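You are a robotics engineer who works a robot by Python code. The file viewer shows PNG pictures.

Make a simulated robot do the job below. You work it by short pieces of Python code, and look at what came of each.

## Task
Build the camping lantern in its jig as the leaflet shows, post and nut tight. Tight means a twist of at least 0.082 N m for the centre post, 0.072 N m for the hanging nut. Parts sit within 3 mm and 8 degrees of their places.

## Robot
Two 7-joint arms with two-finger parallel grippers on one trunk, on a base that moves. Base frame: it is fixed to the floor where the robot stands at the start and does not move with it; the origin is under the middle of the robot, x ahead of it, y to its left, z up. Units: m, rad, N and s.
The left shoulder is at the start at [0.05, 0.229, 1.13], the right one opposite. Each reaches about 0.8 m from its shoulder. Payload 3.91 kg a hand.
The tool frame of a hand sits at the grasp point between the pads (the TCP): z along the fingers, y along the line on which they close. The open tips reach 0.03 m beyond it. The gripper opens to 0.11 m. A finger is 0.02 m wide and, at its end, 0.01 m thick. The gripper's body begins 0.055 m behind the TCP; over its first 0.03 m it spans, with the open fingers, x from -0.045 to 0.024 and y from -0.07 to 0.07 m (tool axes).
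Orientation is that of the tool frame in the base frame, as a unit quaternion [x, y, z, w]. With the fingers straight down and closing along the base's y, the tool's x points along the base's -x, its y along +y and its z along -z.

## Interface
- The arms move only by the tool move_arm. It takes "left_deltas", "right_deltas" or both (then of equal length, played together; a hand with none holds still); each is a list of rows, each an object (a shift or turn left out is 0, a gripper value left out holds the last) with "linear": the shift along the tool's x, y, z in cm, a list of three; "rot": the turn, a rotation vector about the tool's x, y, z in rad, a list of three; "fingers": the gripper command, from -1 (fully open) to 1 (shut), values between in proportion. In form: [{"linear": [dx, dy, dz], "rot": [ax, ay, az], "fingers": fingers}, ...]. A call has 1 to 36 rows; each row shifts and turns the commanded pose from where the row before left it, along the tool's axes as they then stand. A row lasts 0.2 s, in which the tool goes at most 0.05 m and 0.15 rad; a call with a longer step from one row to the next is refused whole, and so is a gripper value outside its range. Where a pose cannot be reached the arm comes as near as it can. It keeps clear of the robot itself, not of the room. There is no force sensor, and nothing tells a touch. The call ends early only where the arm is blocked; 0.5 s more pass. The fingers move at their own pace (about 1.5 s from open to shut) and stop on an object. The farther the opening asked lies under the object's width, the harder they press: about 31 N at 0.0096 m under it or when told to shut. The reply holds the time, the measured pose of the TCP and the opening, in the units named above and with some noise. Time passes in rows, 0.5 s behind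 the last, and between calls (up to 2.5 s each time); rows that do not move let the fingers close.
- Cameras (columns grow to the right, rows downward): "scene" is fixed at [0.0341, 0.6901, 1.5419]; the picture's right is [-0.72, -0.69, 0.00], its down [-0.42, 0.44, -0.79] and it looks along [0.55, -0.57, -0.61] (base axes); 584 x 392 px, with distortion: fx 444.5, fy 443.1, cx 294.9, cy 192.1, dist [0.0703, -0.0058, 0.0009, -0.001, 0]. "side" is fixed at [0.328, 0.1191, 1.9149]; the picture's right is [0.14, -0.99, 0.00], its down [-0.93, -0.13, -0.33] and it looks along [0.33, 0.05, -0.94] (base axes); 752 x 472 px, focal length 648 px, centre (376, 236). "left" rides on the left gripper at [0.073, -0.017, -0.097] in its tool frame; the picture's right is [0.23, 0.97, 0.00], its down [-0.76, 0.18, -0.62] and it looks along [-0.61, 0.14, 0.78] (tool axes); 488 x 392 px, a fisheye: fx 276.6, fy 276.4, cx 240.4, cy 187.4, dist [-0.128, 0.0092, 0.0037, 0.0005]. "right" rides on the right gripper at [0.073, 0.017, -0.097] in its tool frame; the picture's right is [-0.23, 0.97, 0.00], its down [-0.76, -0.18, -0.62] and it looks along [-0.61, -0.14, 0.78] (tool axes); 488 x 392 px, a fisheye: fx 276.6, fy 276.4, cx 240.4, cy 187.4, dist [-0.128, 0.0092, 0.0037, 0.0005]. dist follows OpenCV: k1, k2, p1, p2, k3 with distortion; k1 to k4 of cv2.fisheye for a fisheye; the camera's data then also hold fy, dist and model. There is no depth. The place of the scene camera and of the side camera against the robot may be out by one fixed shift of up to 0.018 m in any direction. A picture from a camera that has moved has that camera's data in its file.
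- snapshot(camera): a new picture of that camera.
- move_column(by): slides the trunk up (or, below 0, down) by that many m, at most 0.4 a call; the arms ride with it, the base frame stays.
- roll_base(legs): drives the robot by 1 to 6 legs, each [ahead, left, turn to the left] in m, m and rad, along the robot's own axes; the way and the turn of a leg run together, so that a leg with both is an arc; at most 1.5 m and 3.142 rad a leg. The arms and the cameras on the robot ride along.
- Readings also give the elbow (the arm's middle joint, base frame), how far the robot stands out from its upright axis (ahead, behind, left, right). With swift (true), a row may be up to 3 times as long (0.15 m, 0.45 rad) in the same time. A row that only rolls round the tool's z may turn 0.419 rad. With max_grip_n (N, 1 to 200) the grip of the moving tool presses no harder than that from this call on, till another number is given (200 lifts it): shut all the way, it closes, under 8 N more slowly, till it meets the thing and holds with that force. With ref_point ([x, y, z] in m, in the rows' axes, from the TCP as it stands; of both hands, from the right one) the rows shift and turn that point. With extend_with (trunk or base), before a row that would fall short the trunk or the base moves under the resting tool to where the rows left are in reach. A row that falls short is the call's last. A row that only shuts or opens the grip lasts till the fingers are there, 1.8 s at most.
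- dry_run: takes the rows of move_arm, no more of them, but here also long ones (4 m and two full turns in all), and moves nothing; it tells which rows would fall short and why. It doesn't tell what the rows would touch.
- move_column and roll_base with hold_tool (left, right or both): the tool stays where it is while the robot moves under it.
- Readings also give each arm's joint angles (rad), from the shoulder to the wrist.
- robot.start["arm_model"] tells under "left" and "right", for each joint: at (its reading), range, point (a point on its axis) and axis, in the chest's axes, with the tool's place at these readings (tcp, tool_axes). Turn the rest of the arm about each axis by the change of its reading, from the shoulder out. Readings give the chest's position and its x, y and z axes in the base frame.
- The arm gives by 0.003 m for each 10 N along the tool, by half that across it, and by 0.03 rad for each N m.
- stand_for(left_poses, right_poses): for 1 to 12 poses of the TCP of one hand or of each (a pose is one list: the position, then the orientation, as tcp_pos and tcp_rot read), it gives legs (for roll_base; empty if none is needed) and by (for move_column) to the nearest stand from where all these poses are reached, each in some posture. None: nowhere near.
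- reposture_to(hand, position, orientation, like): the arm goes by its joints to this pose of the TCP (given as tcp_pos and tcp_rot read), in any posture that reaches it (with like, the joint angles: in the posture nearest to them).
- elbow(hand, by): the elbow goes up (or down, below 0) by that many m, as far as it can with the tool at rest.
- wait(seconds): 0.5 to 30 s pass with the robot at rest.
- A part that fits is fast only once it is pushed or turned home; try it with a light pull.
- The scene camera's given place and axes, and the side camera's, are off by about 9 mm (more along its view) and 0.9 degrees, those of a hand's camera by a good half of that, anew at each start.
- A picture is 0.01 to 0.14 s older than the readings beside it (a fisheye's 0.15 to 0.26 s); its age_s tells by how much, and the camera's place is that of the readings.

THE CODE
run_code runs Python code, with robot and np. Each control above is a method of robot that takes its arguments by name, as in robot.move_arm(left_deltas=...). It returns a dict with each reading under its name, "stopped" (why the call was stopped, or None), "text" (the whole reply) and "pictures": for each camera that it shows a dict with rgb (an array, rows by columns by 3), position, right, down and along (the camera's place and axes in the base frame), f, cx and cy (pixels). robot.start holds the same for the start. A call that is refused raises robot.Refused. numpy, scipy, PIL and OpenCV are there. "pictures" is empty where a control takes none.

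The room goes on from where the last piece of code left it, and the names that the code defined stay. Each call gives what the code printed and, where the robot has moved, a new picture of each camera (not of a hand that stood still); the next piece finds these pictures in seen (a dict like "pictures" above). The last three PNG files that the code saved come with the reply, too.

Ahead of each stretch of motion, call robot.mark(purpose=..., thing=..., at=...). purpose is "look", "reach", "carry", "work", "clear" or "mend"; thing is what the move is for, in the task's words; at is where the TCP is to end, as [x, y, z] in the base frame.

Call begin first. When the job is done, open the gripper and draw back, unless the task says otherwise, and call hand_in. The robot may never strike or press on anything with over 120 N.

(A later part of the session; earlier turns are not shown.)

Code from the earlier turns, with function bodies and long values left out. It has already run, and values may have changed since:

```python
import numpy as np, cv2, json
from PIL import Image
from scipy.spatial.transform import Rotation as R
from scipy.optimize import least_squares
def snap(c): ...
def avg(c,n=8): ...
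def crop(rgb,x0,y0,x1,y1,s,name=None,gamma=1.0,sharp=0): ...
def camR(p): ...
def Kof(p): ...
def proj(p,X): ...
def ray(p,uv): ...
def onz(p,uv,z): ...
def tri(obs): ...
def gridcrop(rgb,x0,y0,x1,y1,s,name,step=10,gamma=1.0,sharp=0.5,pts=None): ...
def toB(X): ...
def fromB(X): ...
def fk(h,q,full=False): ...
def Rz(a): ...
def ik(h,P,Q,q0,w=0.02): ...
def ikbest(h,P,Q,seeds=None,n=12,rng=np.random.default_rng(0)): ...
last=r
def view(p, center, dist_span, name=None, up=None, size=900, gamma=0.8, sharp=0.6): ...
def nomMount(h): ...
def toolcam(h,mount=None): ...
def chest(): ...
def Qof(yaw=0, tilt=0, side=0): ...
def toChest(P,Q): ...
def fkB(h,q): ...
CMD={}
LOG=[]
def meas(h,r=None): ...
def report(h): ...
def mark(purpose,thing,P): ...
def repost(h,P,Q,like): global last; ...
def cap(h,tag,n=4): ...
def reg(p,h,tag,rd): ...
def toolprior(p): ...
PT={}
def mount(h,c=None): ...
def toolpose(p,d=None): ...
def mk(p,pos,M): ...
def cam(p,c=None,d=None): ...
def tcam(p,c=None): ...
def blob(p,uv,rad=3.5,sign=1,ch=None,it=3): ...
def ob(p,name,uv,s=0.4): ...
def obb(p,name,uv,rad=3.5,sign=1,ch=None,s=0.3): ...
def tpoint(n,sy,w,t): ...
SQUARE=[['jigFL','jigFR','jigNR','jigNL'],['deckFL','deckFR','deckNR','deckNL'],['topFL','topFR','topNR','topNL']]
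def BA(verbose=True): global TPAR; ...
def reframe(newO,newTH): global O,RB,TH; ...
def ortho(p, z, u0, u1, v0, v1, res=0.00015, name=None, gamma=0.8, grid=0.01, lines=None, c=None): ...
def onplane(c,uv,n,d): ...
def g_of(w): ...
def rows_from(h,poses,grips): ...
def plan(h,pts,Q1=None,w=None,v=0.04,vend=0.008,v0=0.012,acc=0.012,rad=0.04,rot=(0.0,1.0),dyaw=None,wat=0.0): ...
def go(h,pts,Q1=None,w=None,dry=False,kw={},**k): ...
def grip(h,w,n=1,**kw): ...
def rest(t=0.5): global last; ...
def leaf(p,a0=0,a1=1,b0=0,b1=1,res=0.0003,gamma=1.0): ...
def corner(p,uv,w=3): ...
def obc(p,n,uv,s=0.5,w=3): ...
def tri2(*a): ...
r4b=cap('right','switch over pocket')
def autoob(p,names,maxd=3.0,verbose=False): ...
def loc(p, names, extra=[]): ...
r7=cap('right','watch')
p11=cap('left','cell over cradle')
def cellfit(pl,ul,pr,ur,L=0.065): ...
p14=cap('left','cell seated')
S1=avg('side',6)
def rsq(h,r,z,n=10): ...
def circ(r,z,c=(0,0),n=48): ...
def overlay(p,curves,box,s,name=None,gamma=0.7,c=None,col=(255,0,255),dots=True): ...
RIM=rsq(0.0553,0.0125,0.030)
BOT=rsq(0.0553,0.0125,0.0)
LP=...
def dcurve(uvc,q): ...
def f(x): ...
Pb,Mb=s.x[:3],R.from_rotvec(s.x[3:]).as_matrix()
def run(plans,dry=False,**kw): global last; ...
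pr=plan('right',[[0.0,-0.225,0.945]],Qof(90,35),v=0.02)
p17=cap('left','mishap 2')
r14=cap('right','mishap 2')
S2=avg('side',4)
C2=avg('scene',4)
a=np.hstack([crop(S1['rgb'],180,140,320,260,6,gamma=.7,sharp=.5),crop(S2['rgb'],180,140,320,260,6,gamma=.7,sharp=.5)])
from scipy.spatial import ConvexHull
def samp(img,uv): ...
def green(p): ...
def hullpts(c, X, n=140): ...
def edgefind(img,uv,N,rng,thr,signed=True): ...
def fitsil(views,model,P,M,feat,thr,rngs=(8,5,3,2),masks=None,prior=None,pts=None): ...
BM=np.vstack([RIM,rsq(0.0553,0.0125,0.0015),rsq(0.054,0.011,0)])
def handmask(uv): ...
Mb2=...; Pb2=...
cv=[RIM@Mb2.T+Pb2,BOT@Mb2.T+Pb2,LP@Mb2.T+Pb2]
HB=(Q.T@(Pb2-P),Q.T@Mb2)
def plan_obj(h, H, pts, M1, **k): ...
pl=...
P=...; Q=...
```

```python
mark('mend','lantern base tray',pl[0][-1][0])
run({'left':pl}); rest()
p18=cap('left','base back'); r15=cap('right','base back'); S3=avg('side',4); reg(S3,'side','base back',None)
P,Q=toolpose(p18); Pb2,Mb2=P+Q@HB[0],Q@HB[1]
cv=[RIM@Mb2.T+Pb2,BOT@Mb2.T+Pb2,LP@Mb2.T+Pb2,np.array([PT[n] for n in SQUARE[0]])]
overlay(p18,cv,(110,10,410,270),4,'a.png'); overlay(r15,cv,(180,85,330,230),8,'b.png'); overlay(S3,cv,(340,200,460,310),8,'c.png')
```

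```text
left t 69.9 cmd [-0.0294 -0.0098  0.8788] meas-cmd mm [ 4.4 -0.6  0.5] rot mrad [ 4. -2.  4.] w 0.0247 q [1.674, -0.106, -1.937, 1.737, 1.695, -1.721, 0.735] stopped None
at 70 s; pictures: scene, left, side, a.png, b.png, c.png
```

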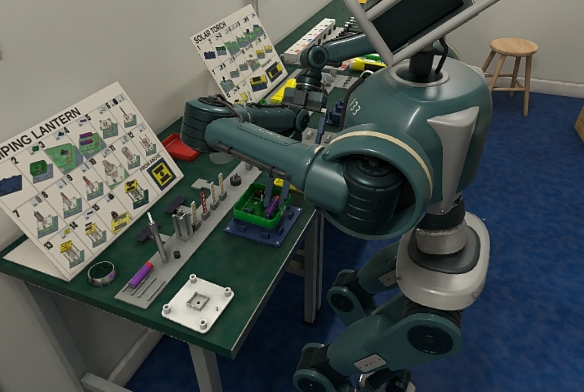

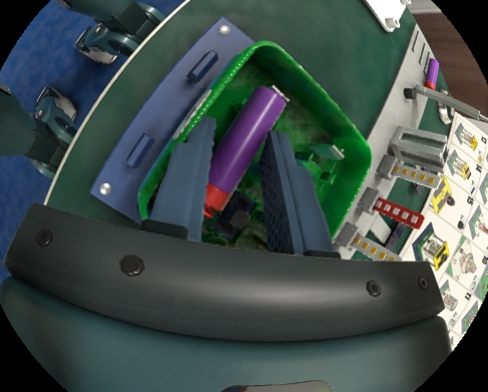

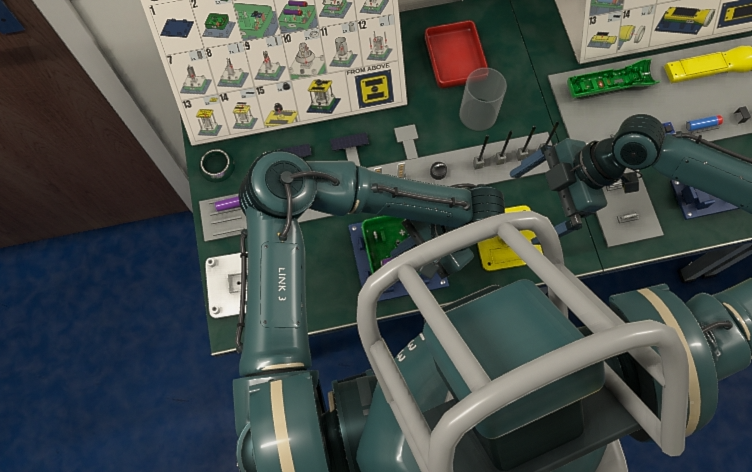

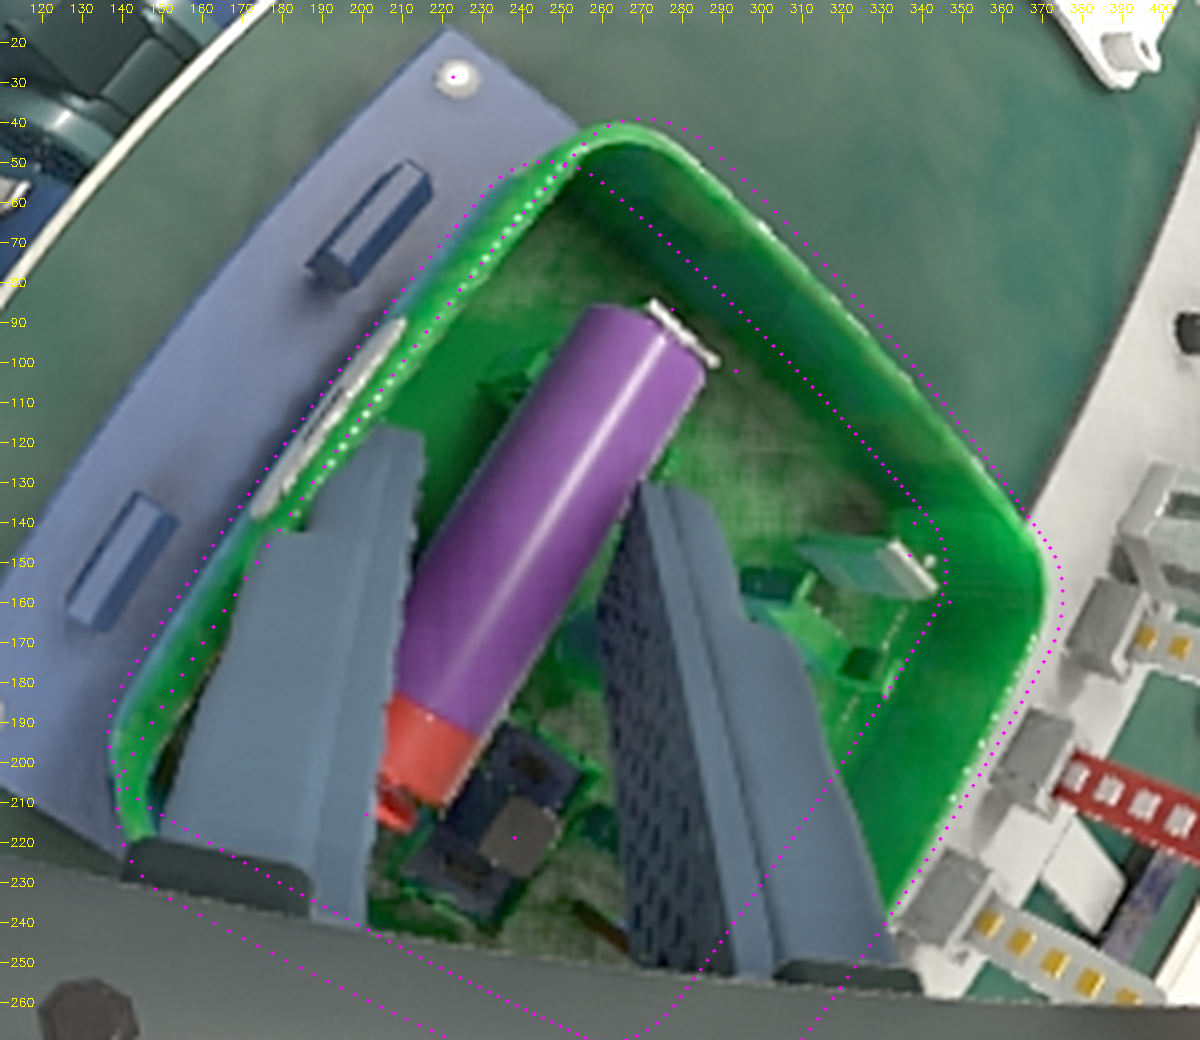

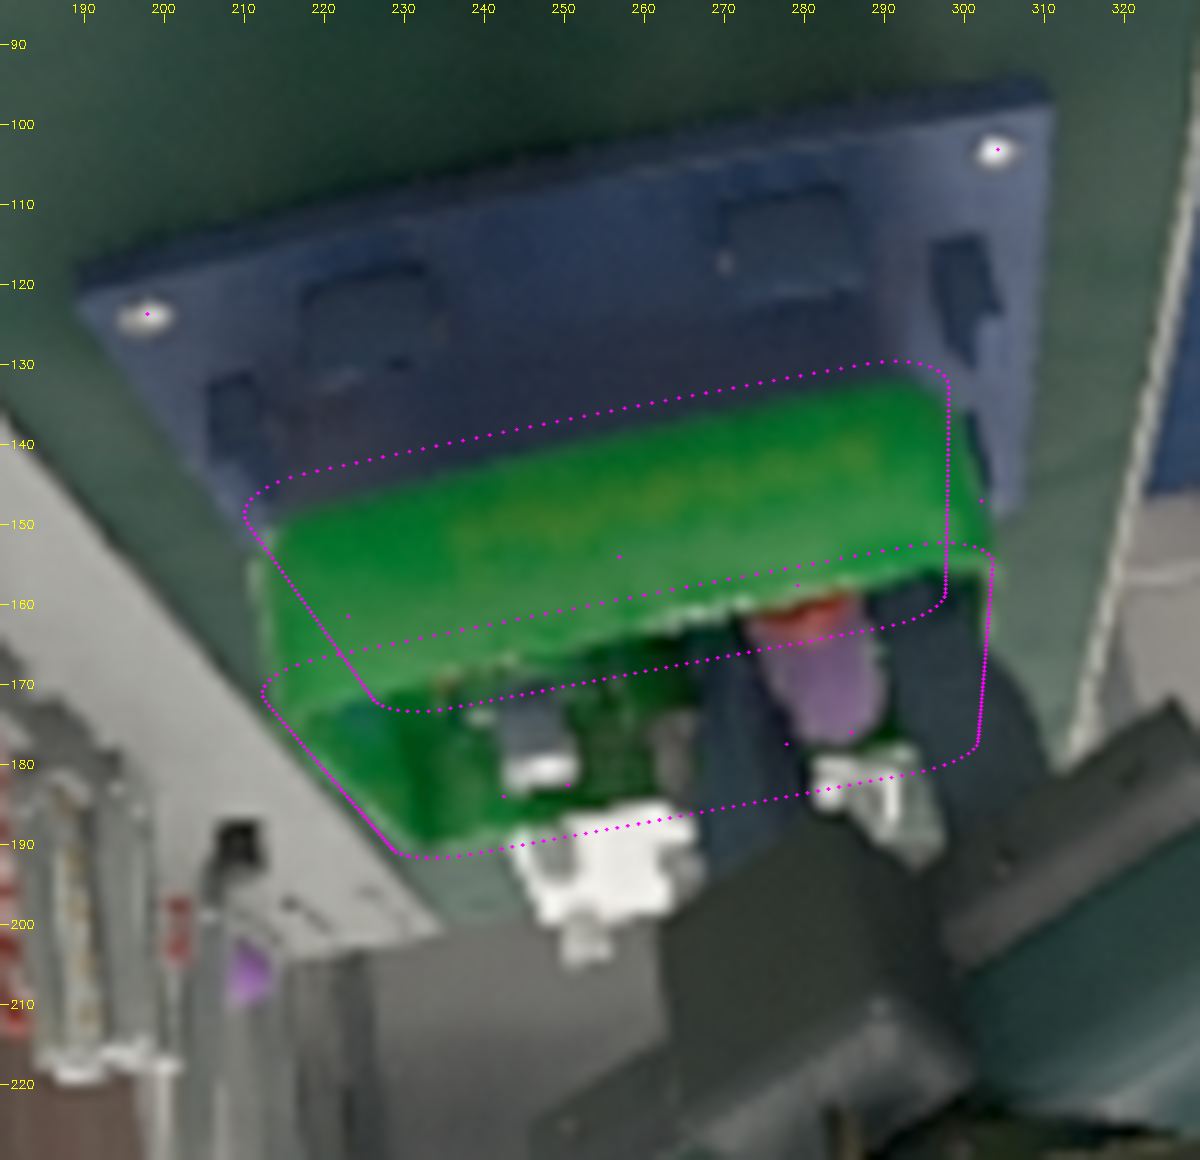

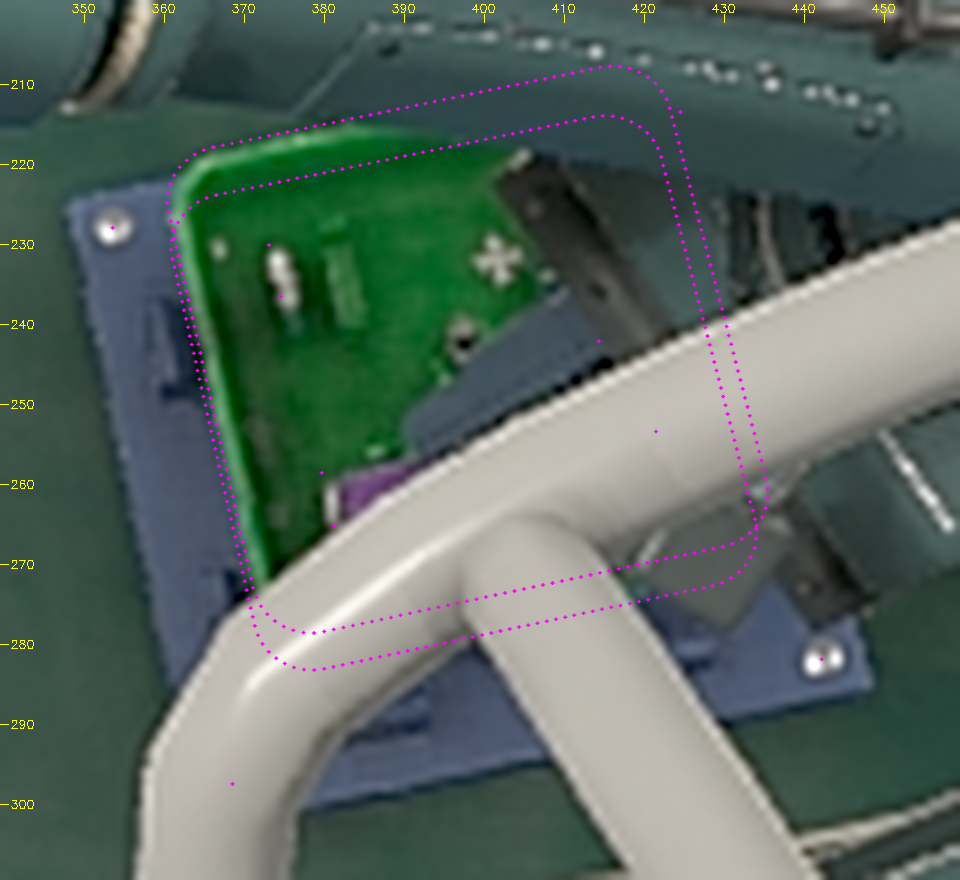

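```python
autoob(p18,['jigNL','jigNR','matNL']); loc(p18,['jigNL','jigNR']); loc(r15,['jigNR','jigFR','topFL','topNL','topC'])
# check the base model against the views taken while it sat in the jig
J=np.array([0.00055,0.0022,0.809])
BM=np.vstack([rsq(0.055,0.0125,0.0295),rsq(0.0545,0.012,0.030),rsq(0.055,0.0125,0.003),rsq(0.0541,0.0116,0.0009),rsq(0.052,0.0095,0)])
fitsil([p11,r7,r4b],BM,J,np.eye(3),green,0.08,rngs=(3,2),masks=[lambda uv:uv[:,1]<140,lambda uv:uv[:,1]>110,lambda uv:(uv[:,1]<130)|(uv[:,0]>310)])
pts=[(p18,np.array([-26.2,35.5,26.2])*1e-3,np.array([280.4,92.6]),1.5),(p18,np.array([26.2,35.5,26.2])*1e-3,np.array([337.5,151.4]),1.5),(r15,np.array([26.2,35.5,26.2])*1e-3,np.array([246.8,181.3]),1),
     (S3,np.array([26.1,-11.9,3.3])*1e-3,blob(S3,(401.7,232),3.6,1,0),1.5),(S3,np.array([26.2,35.5,26.2])*1e-3,np.array([374.7,234.3]),0.7)]
Pb2,Mb2,D=fitsil([p18,r15,S3],BM,Pb2,Mb2,green,0.08,rngs=(6,4,3,2),masks=[handmask,lambda uv:(uv[:,0]<243)|(uv[:,1]<156),lambda uv:(uv[:,0]<382)&(uv[:,1]<270)],pts=pts)
cv=[rsq(0.055,0.0125,0.03)@Mb2.T+Pb2,rsq(0.0541,0.0116,0.0009)@Mb2.T+Pb2,LP@Mb2.T+Pb2]
overlay(p18,cv,(110,10,410,270),4,'a.png'); overlay(r15,cv,(180,85,330,230),8,'b.png')
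P,Q=toolpose(p18); HB=(Q.T@(Pb2-P),Q.T@Mb2); print('tool in base',Mb2.T@(P-Pb2),Mb2.T@Q)
```

```text
jigNL [ 1.2 -0.2]; jigNR [ 1.6 -1.3]; matNL [ 0.1 -0.4]; 
jigNL [ 1.2 -0.2]; jigNR [ 1.6 -1.3]; 
tool [-26.3 -11.5 879.3] fit-cmd [ 3.1 -1.8  0.6] rot [ 1.4 -3.3  4. ] rms 0.25
jigNR [-0.3  0.3]; jigFR [0.1 0.4]; topFL [0.6 0.6]; topNL [0.9 0.5]; topC [0.5 0.2]; 
tool [   0.6 -225.5  945.6] fit-cmd [ 0.6 -0.5  0.6] rot [-1.4 -2.1  4.2] rms 0.29
n [62, 63, 54] med 0.34 P [  0.5   1.9 810.8] rot deg [-0.85 -0.56  0.05]
n [45, 82, 29] med 0.28 P [  4.   -0.4 835.3] rot deg [-4.74 -2.77 -0.05]
tool in base [-0.0282 -0.0148  0.0443] [[-0.4767  0.8791 -0.    ]
 [ 0.7134  0.3869  0.5843]
 [ 0.5136  0.2785 -0.8115]]
at 70 s; pictures: a.png, b.png
```

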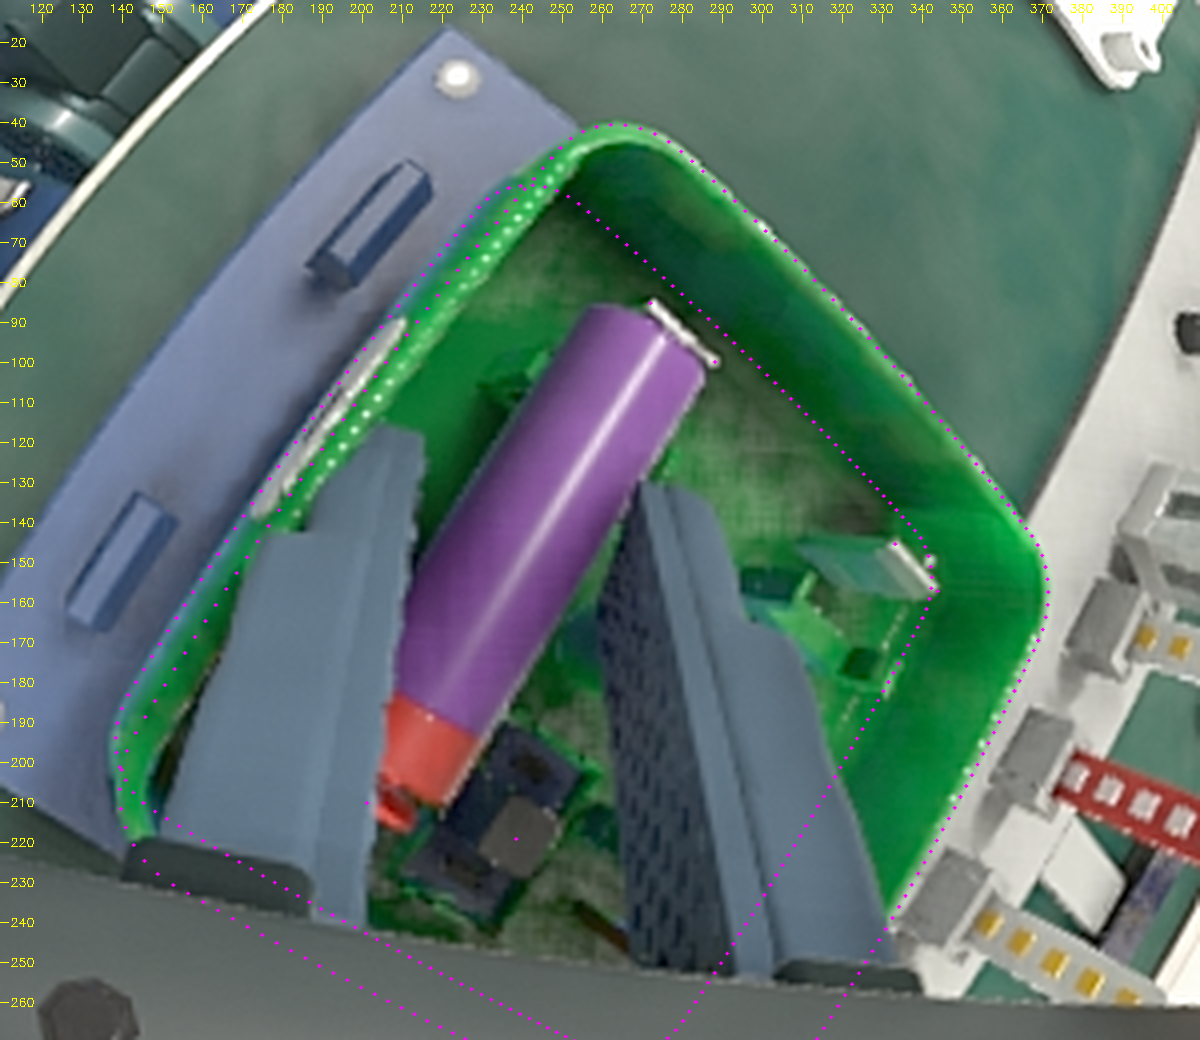

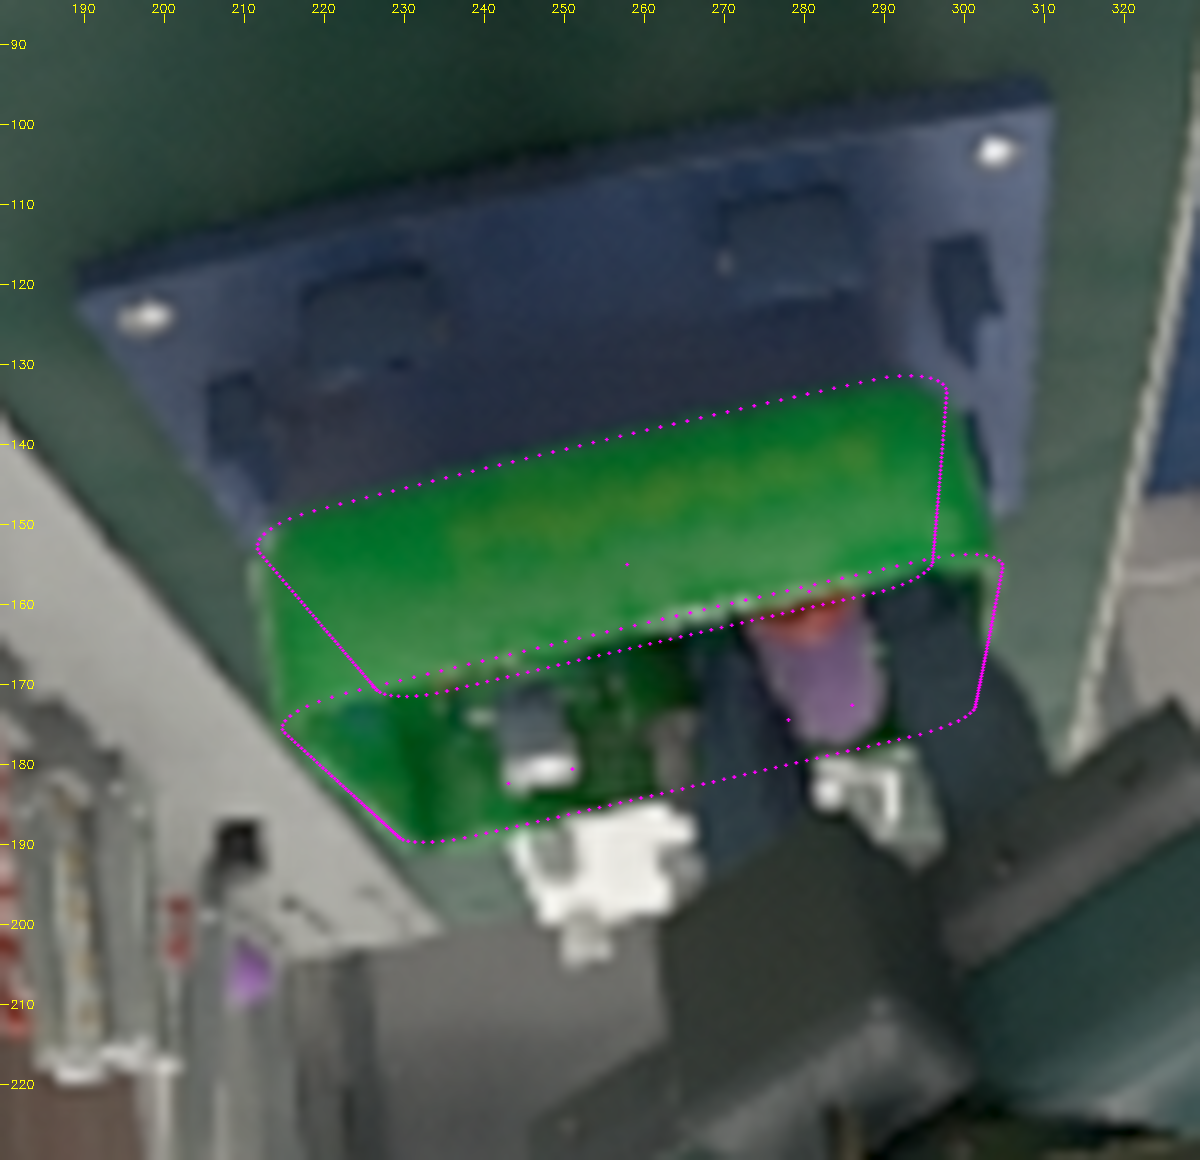

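```python
def moveobj(h,Pm,Mm,pts,M1,**k):
    # body measured at (Pm,Mm): move it along pts to orientation M1, as an increment on the commanded pose
    P0,Q0=CMD[h]; H=(Q0.T@(Pm-P0),Q0.T@Mm); run({h:plan_obj(h,H,pts,M1,**k)})
def fitbase(p,r,S=None):
    loc(p,['jigNL','jigNR']); loc(r,['jigNR','jigFR','topFL','topNL','topC'])
    P,Q=toolpose(p); Pb,Mb=P+Q@HB[0],Q@HB[1]
    Pb,Mb,D=fitsil([p,r],BM,Pb,Mb,green,0.08,rngs=(6,4,3,2),masks=[handmask,lambda uv:(uv[:,0]<243)|(uv[:,1]<150)])
    cv=[rsq(0.055,0.0125,0.03)@Mb.T+Pb,rsq(0.0541,0.0116,0.0009)@Mb.T+Pb,LP@Mb.T+Pb]
    overlay(p,cv,(110,10,410,270),4,'a.png'); overlay(r,cv,(180,85,330,230),8,'b.png'); return Pb,Mb
Mt=R.from_rotvec(np.radians([-0.6,-0.4,0])).as_matrix()
moveobj('left',Pb2,Mb2,[[0.0008,0.0018,0.831],[0.0008,0.0018,0.8235]],Mt,v=0.004,v0=0.003,vend=0.002,rot=(0,0.5),rad=0.002)
rest()
p19=cap('left','base back 2'); r16=cap('right','base back 2')
Pb2,Mb2=fitbase(p19,r16)
```

```text
left t 71.5 cmd [-0.0307 -0.0107  0.8675] meas-cmd mm [ 2.8 -2.2 -0.2] rot mrad [ 2. -3.  1.] w 0.0244 q [1.637, -0.152, -1.969, 1.66, 1.719, -1.761, 0.695] stopped None
jigNL [-0.2 -0.2]; jigNR [-0.1 -0.5]; 
tool [-27.7 -13.  868.2] fit-cmd [ 3.  -2.3  0.7] rot [ 0.6 -5.   2.4] rms 0.08
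jigNR [-0.3  0.3]; jigFR [0.  0.5]; topFL [0.6 0.6]; topNL [0.9 0.5]; topC [0.5 0.2]; 
tool [   0.6 -225.5  945.6] fit-cmd [ 0.6 -0.5  0.6] rot [-1.4 -2.1  4.3] rms 0.29
n [47, 85] med 0.19 P [  1.5   3.1 823.1] rot deg [-0.94 -0.42 -0.02]
at 72 s; pictures: scene, left, side, a.png, b.png
```

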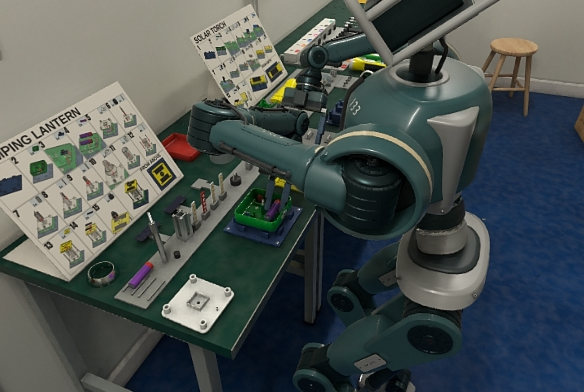

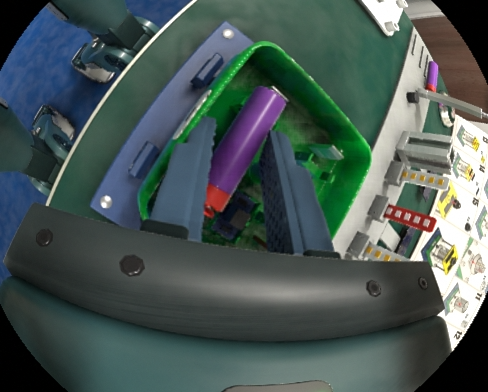

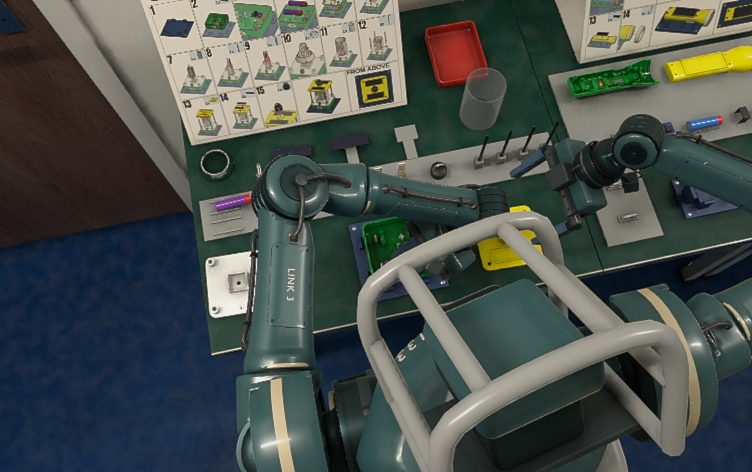

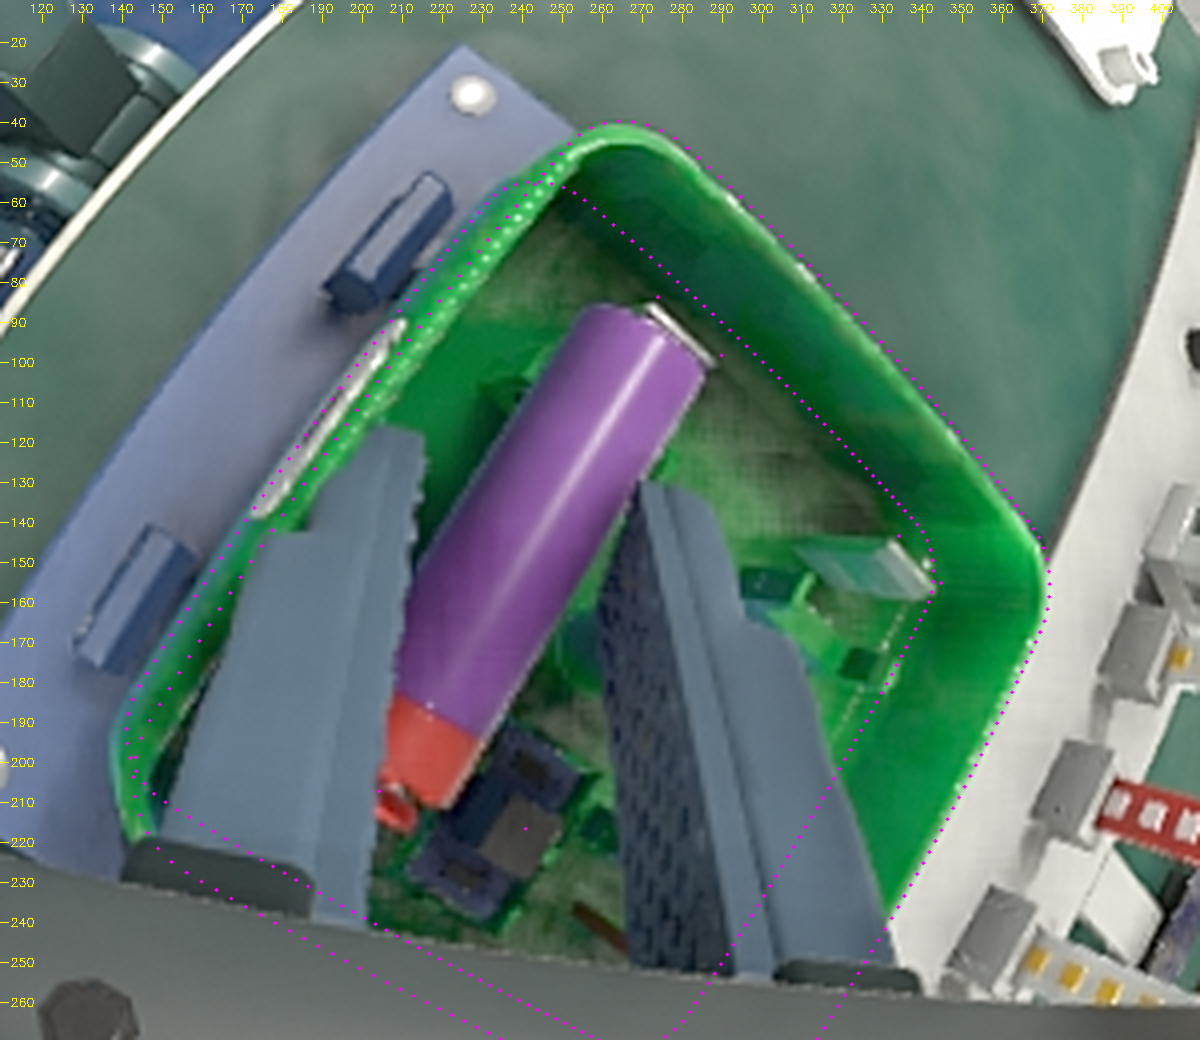

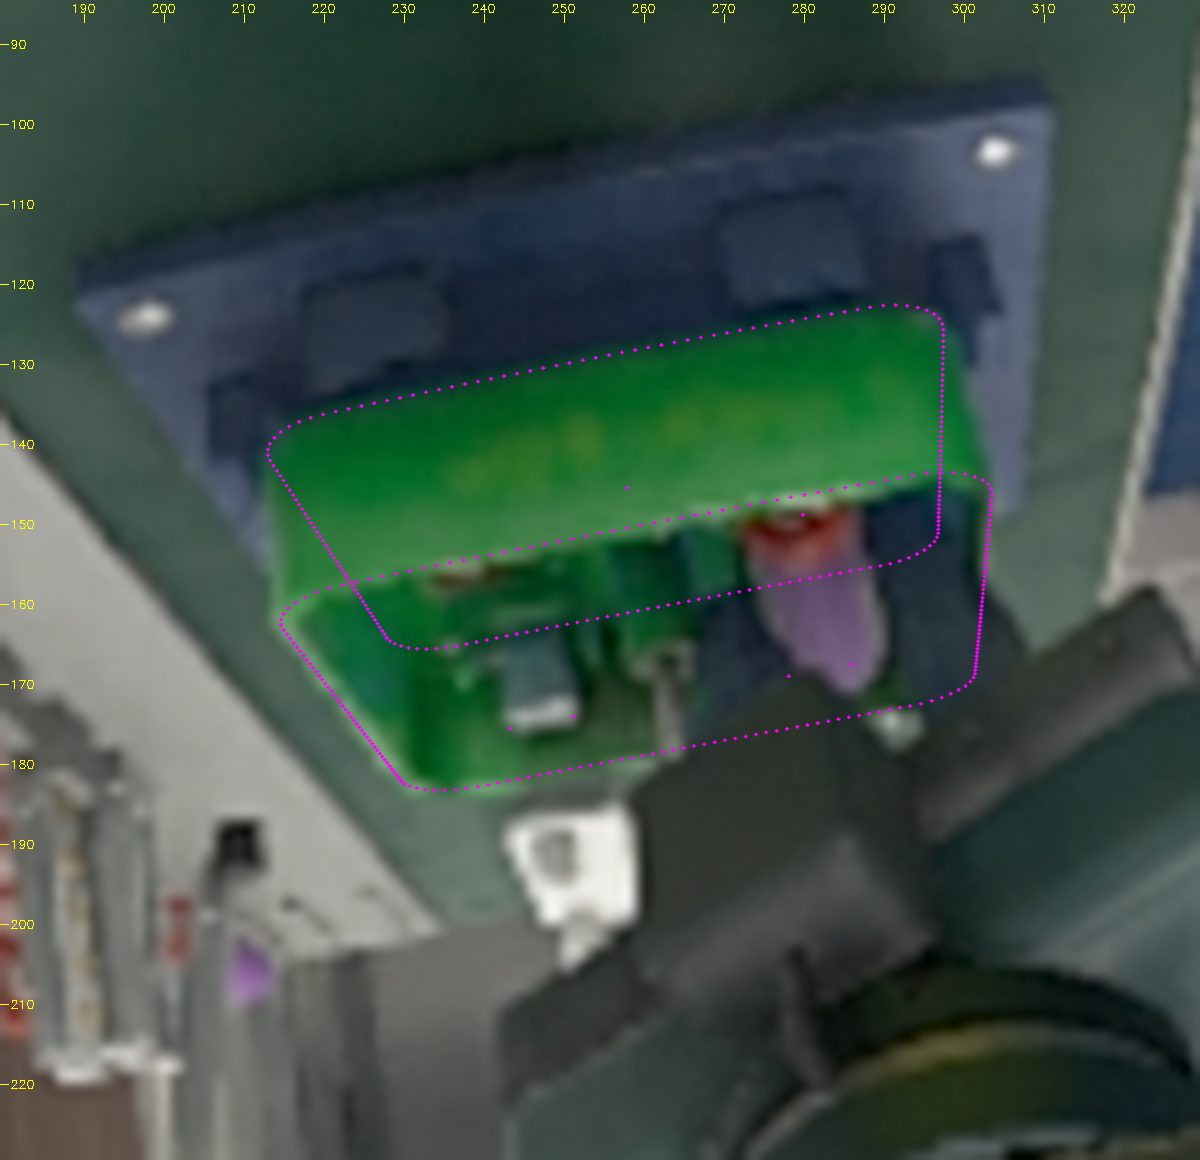

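```python
P,Q=toolpose(p19); HB=(Q.T@(Pb2-P),Q.T@Mb2)
P=CMD['left'][0]+[-0.0007,-0.0006,0]
go('left',[P-[0,0,0.002],P-[0,0,0.0138]],v=0.003,v0=0.002,vend=0.002,rad=0.001)
rest()
p20=cap('left','base in'); r17=cap('right','base in')
Pb2,Mb2=fitbase(p20,r17)
P,Q=toolpose(p20); print('tool in base',Mb2.T@(P-Pb2),Mb2.T@Q)
```

```text
left t 73.3 cmd [-0.0314 -0.0113  0.8537] meas-cmd mm [ 3.4 -1.8  0.1] rot mrad [ 5. -5.  1.] w 0.0244 q [1.609, -0.166, -1.993, 1.641, 1.696, -1.747, 0.695] stopped None
jigNL [-0.2 -0. ]; jigNR [ 0.  -0.9]; 
tool [-28.  -13.1 854.3] fit-cmd [ 3.5 -1.8  0.6] rot [ 7.6 -6.3  1.1] rms 0.16
jigNR [-0.2  0.3]; jigFR [0.2 0.4]; topFL [0.6 0.6]; topNL [0.9 0.5]; topC [0.5 0.2]; 
tool [   0.6 -225.4  945.6] fit-cmd [ 0.6 -0.4  0.6] rot [-1.5 -2.1  4.2] rms 0.27
n [55, 66] med 0.18 P [  2.5   3.  809.3] rot deg [-1.23 -2.17 -1.26]
tool in base [-0.0284 -0.0178  0.0458] [[-0.4755  0.879  -0.0343]
 [ 0.6951  0.3994  0.5978]
 [ 0.5392  0.2604 -0.8009]]
at 74 s; pictures: scene, left, side, a.png, b.png
```

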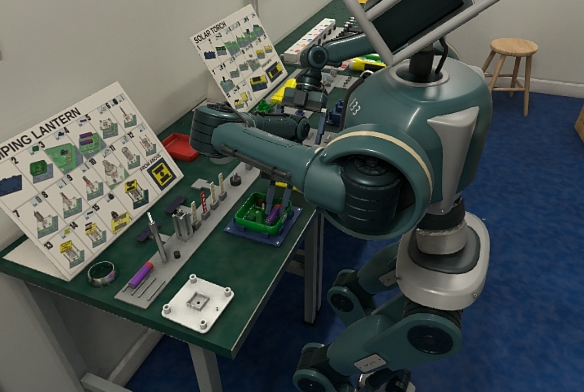

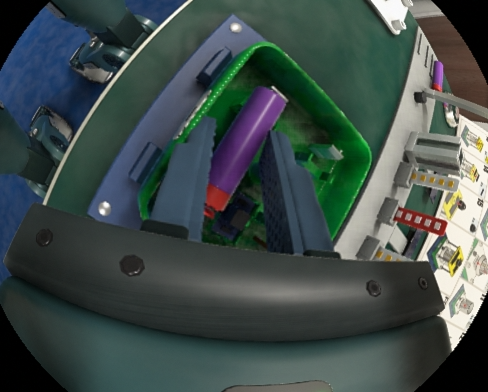

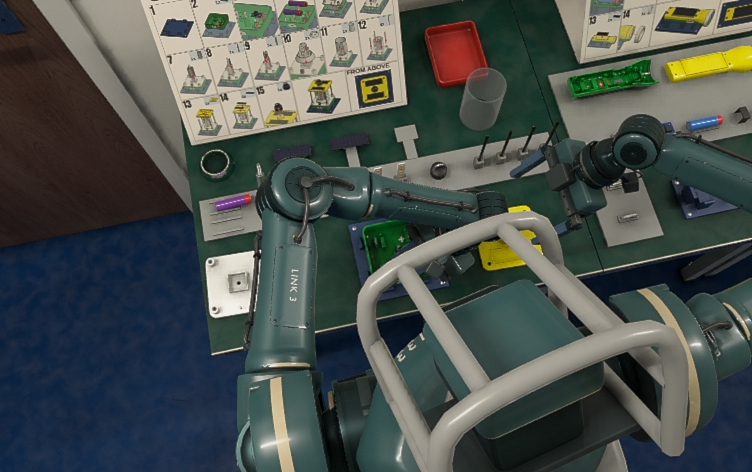

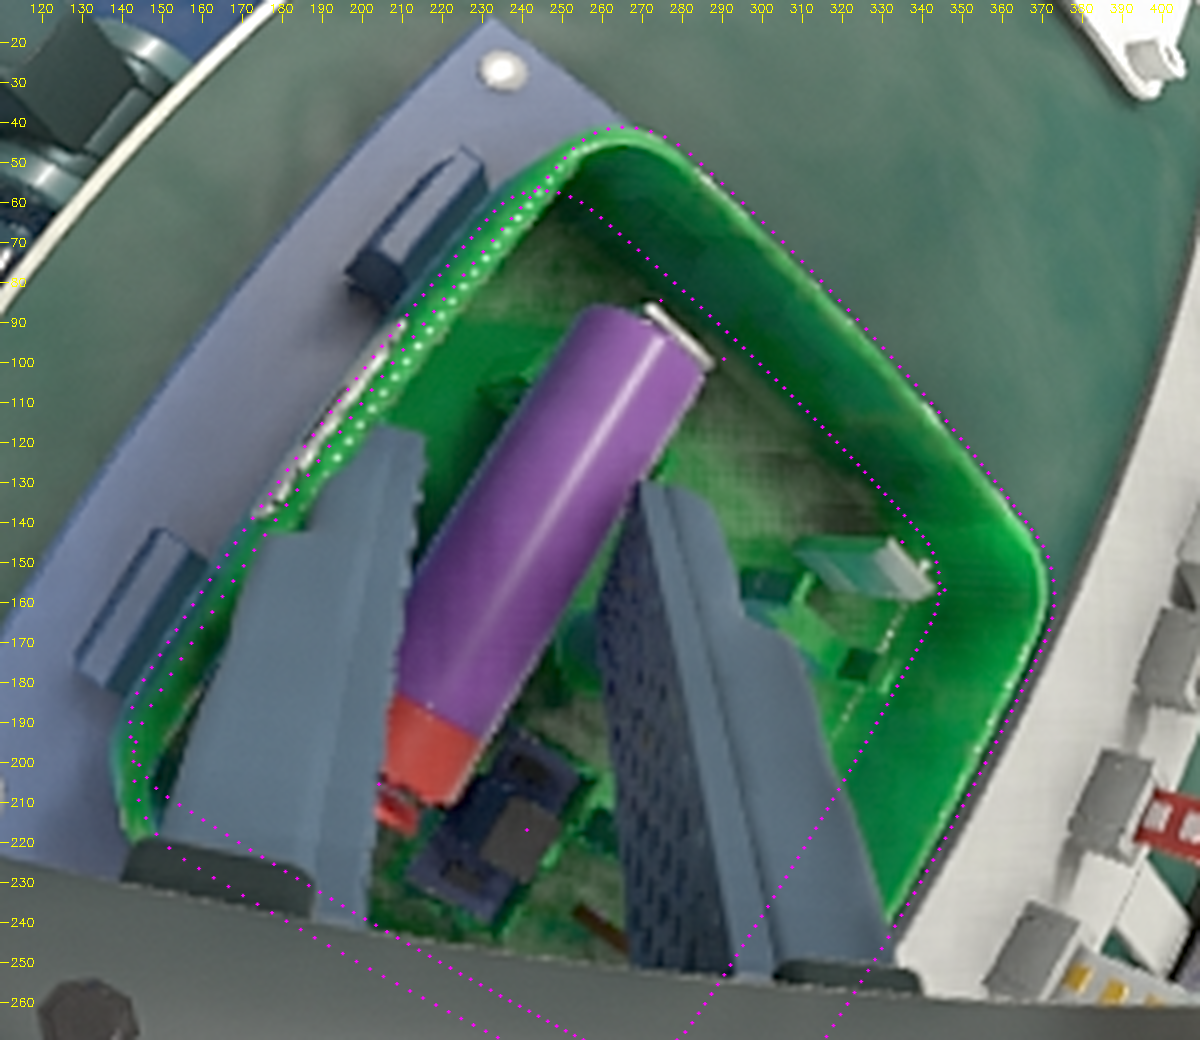

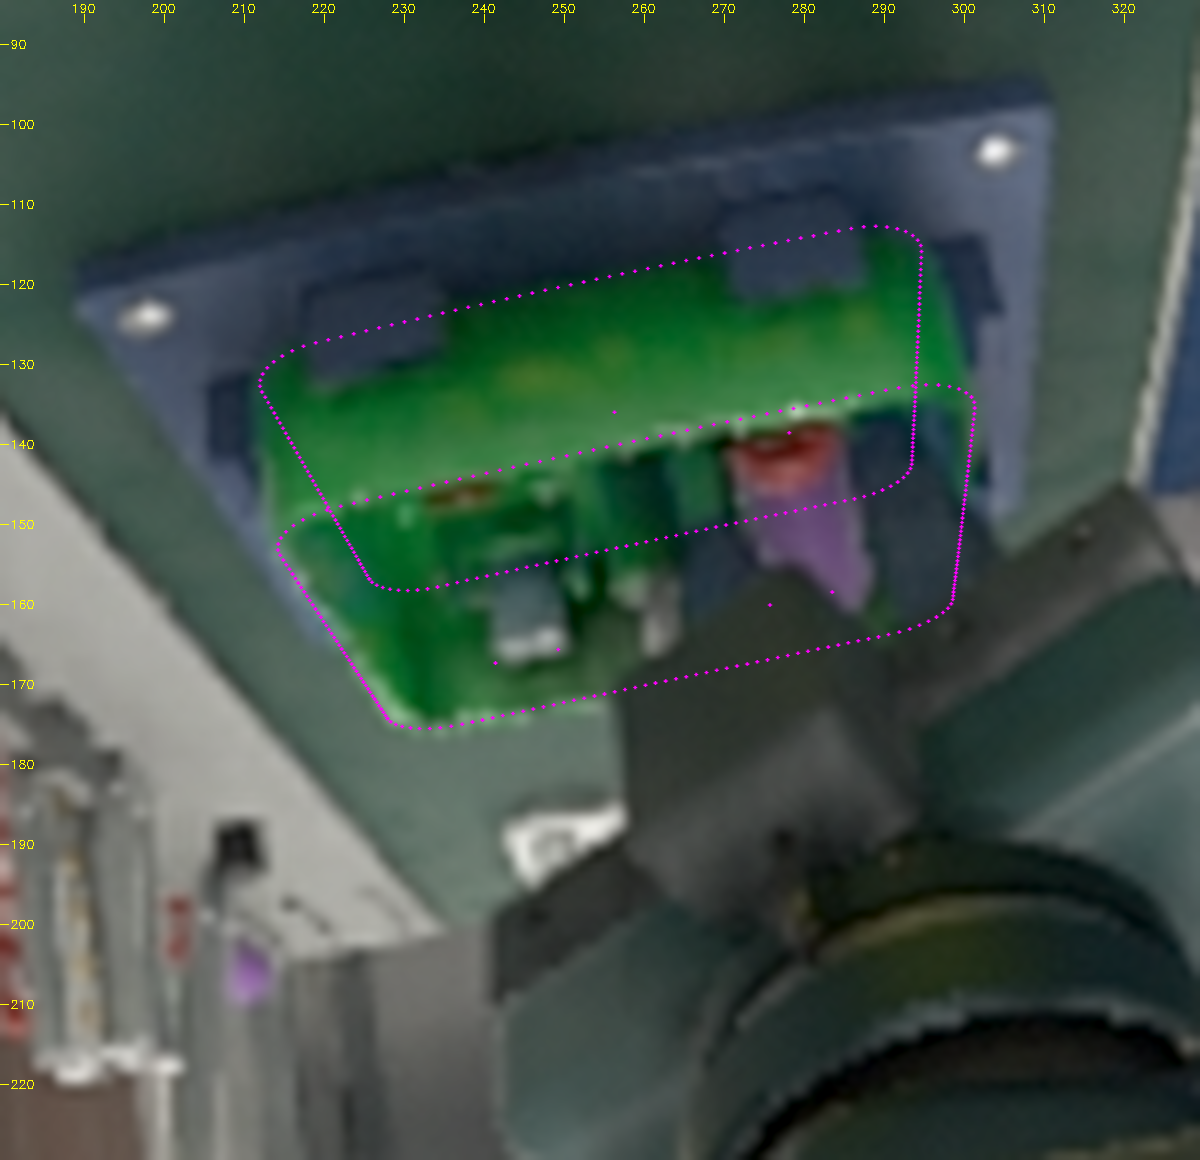

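```python
def boxpts(x,y,z,st=0.0008):
    g=[np.linspace(a,b,max(2,int(abs(b-a)/st)+1)) for a,b in (x,y,z)]; X=np.array(np.meshgrid(*g,indexing='ij')).reshape(3,-1).T
    m=np.zeros(len(X),bool)
    for j,(a,b) in enumerate((x,y,z)): m|=np.isclose(X[:,j],a)|np.isclose(X[:,j],b)
    return X[m]
F1=np.vstack([boxpts((-.01,.01),(0,.010),(.003,.030)),boxpts((-.01,.01),(0,.0145),(-.02,.003),0.001)])
def sdbox(X,c,h): q=np.abs(X-c)-h; return np.linalg.norm(np.clip(q,0,None),axis=1)+np.minimum(q.max(1),0)
def sdcyl(r,a): q=np.c_[r,a]; return np.linalg.norm(np.clip(q,0,None),axis=1)+np.minimum(q.max(1),0)
def clear(P,Q,w,us=(-1,)):
    out={}
    for nm,sg in (('y-',-1),('y+',1)):
        X=((F1+[0,w/2,0])*[1,sg,1])@Q.T+P-J; r=np.hypot(X[:,0],X[:,1])
        d=dict(boss=sdcyl(r-.007,X[:,2]-.030),stud=sdcyl(r-.003,X[:,2]-.047),wall=np.minimum(sdbox(X*[np.sign(1),1,1],[-.0537,0,.015],[.0015,.06,.015]),sdbox(X,[.0537,0,.015],[.0015,.06,.015])),floor=X[:,2]-.003,sw=sdbox(X,[0,-.030,.007],[.005,.005,.006]))
        d['cell']=np.min([sdcyl(np.hypot(X[:,0]-s*.0262,X[:,2]-.018)-.009,np.abs(X[:,1])-.0325) for s in us],0)
        d['ear']=np.min([sdbox(np.c_[np.abs(X[:,0]),np.abs(X[:,1]),X[:,2]],[.0262+e*.0107,.022,.0095],[.001,.003,.0095]) for e in(-1,1)],0)
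        out[nm]={k:round(float(v.min())*1e3,1) for k,v in d.items()}
    return out
P,Q=toolpose(p20); print(clear(P,Q,0.0244)); print('seated before',clear(*toolpose(p14),0.017))
for y in(-1,1): print([np.round((P+Q@np.array([x,y*yy,0.03])-J)*1e3,1) for x in(-.01,.01) for yy in(.0122,.0222)])
```

```text
{'y-': {'boss': 28.5, 'stud': 32.5, 'wall': -0.4, 'floor': 6.5, 'sw': 31.6, 'cell': -1.0, 'ear': 1.5}, 'y+': {'boss': -3.0, 'stud': 1.0, 'wall': 29.8, 'floor': 16.3, 'sw': 25.0, 'cell': 1.7, 'ear': 11.5}}
seated before {'y-': {'boss': 27.1, 'stud': 31.1, 'wall': 6.4, 'floor': 11.7, 'sw': 35.9, 'cell': -0.9, 'ear': 3.2}, 'y+': {'boss': 0.3, 'stud': 2.7, 'wall': 33.4, 'floor': 14.5, 'sw': 21.6, 'cell': -0.1, 'ear': 3.3}}
[array([-34.2,  -9.8,  12.3]), array([-42.9, -13.6,   9.5]), array([-43.8,   4.6,  22.5]), array([-52.5,   0.7,  19.6])]
[array([-12.8,  -0.4,  19.3]), array([-4. ,  3.5, 22.2]), array([-22.3,  14. ,  29.4]), array([-13.6,  17.8,  32.3])]
at 74 s; pictures: none, as the robot has not moved
```

```python
from scipy.optimize import minimize
piv=P+Q@np.array([0,0,0.028])
def minc(P,Q,w): c=clear(P,Q,w); return min(min(d.values()) for d in c.values())
for ang,pit in [(0,0),(-6,0),(-12,0),(-18,0),(-24,0),(-12,10),(-24,10),(-24,20)]:
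    Rr=R.from_euler('x',-np.radians(pit)).as_matrix()@Rz(np.radians(ang)); Q2=Rr@Q; P2=piv+Rr@(P-piv); best=None
    for du in np.arange(-3,2.1,0.5):
        for w in np.arange(19,28.1,1.0):
            m=minc(P2+[du*1e-3,0,0],Q2,w*1e-3)
            if best is None or m>best[0]: best=(m,du,w)
    c=clear(P2+[best[1]*1e-3,0,0],Q2,best[2]*1e-3)
    print(ang,pit,best,{n:{k:v for k,v in d.items() if v<3} for n,d in c.items()},np.round(Q2[:,1],2),np.round(Q2[:,2],2))
```

```text
0 0 (-0.9, np.float64(-1.5), np.float64(22.0)) {'y-': {'wall': -0.9, 'cell': -0.5, 'ear': 2.2}, 'y+': {'boss': -0.4, 'cell': -0.4}} [0.88 0.39 0.29] [ 0.01  0.58 -0.81]
-6 0 (-0.6, np.float64(-1.0), np.float64(20.0)) {'y-': {'wall': -0.0, 'cell': -0.6}, 'y+': {'boss': -0.1, 'cell': -0.6}} [0.91 0.29 0.29] [ 0.07  0.58 -0.81]
-12 0 (-0.1, np.float64(-0.5), np.float64(20.0)) {'y-': {'wall': 0.2, 'cell': 0.2}, 'y+': {'boss': -0.1, 'cell': 0.0}} [0.94 0.19 0.29] [ 0.13  0.57 -0.81]
-18 0 (0.4, np.float64(0.0), np.float64(20.0)) {'y-': {'wall': 0.6, 'cell': 0.8}, 'y+': {'boss': 0.4, 'cell': 0.5}} [0.95 0.1  0.29] [ 0.19  0.55 -0.81]
-24 0 (0.7, np.float64(0.5), np.float64(20.0)) {'y-': {'wall': 1.1, 'cell': 1.2}, 'y+': {'boss': 0.7, 'cell': 0.7}} [ 0.96 -0.    0.29] [ 0.24  0.53 -0.81]
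-12 10 (-0.3, np.float64(-0.5), np.float64(20.0)) {'y-': {'wall': 0.2, 'cell': -0.1}, 'y+': {'boss': -0.1, 'cell': -0.3}} [0.94 0.24 0.25] [ 0.13  0.42 -0.9 ]
-24 10 (0.6, np.float64(0.5), np.float64(20.0)) {'y-': {'wall': 1.1, 'cell': 0.8}, 'y+': {'boss': 0.6, 'cell': 1.0}} [0.96 0.05 0.28] [ 0.24  0.38 -0.89]
-24 20 (0.4, np.float64(0.0), np.float64(20.0)) {'y-': {'wall': 0.4, 'cell': 0.9}, 'y+': {'boss': 1.0, 'cell': 0.6}} [0.96 0.09 0.27] [ 0.24  0.22 -0.95]
at 74 s; pictures: none, as the robot has not moved
```

```python
Pc,Qc=CMD['left']; pivc=piv-(P-Pc); poses=[]
for k in range(1,13):
    Rr=Rz(np.radians(-2*k)); poses.append((pivc+Rr@(Pc-pivc)+[0.0002*k/12,0,0],Rr@Qc))
run({'left':(poses,[None]*12)},dry=True)
mark('mend','lantern base tray',poses[-1][0])
run({'left':(poses,[g_of(0.0235),None,None,None,g_of(0.020)]+[None]*7)})
rest()
p21=cap('left','untwisted'); r18=cap('right','untwisted')
P,Q=loc(p21,['jigNL','jigNR']); print(clear(P,Q,last['left_width']))
cv=[rsq(0.055,0.0125,0.03)+J,LP+J]
overlay(p21,cv,(110,10,410,270),4,'a.png'); overlay(r18,cv,(180,85,330,230),8,'b.png')
```

```text
12 rows every row is in reach
left t 76.6 cmd [-0.0378 -0.0098  0.8537] meas-cmd mm [ 2.8 -3.6 -0.7] rot mrad [ 1. -2.  1.] w 0.0204 q [1.674, -0.195, -2.03, 1.812, 1.543, -1.696, 0.485] stopped None
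jigNL [-0.6  0.5]; jigNR [ 9.7 16.7]; 
tool [-34.2 -12.4 853.7] fit-cmd [ 3.7 -2.6  0. ] rot [ 1.8 -8.7  0.6] rms 0.12
{'y-': {'boss': 29.4, 'stud': 33.4, 'wall': 0.5, 'floor': 6.4, 'sw': 35.3, 'cell': 1.7, 'ear': 6.2}, 'y+': {'boss': 0.7, 'stud': 4.7, 'wall': 31.1, 'floor': 15.1, 'sw': 19.2, 'cell': 0.7, 'ear': 9.3}}
at 77 s; pictures: scene, left, side, a.png, b.png
```

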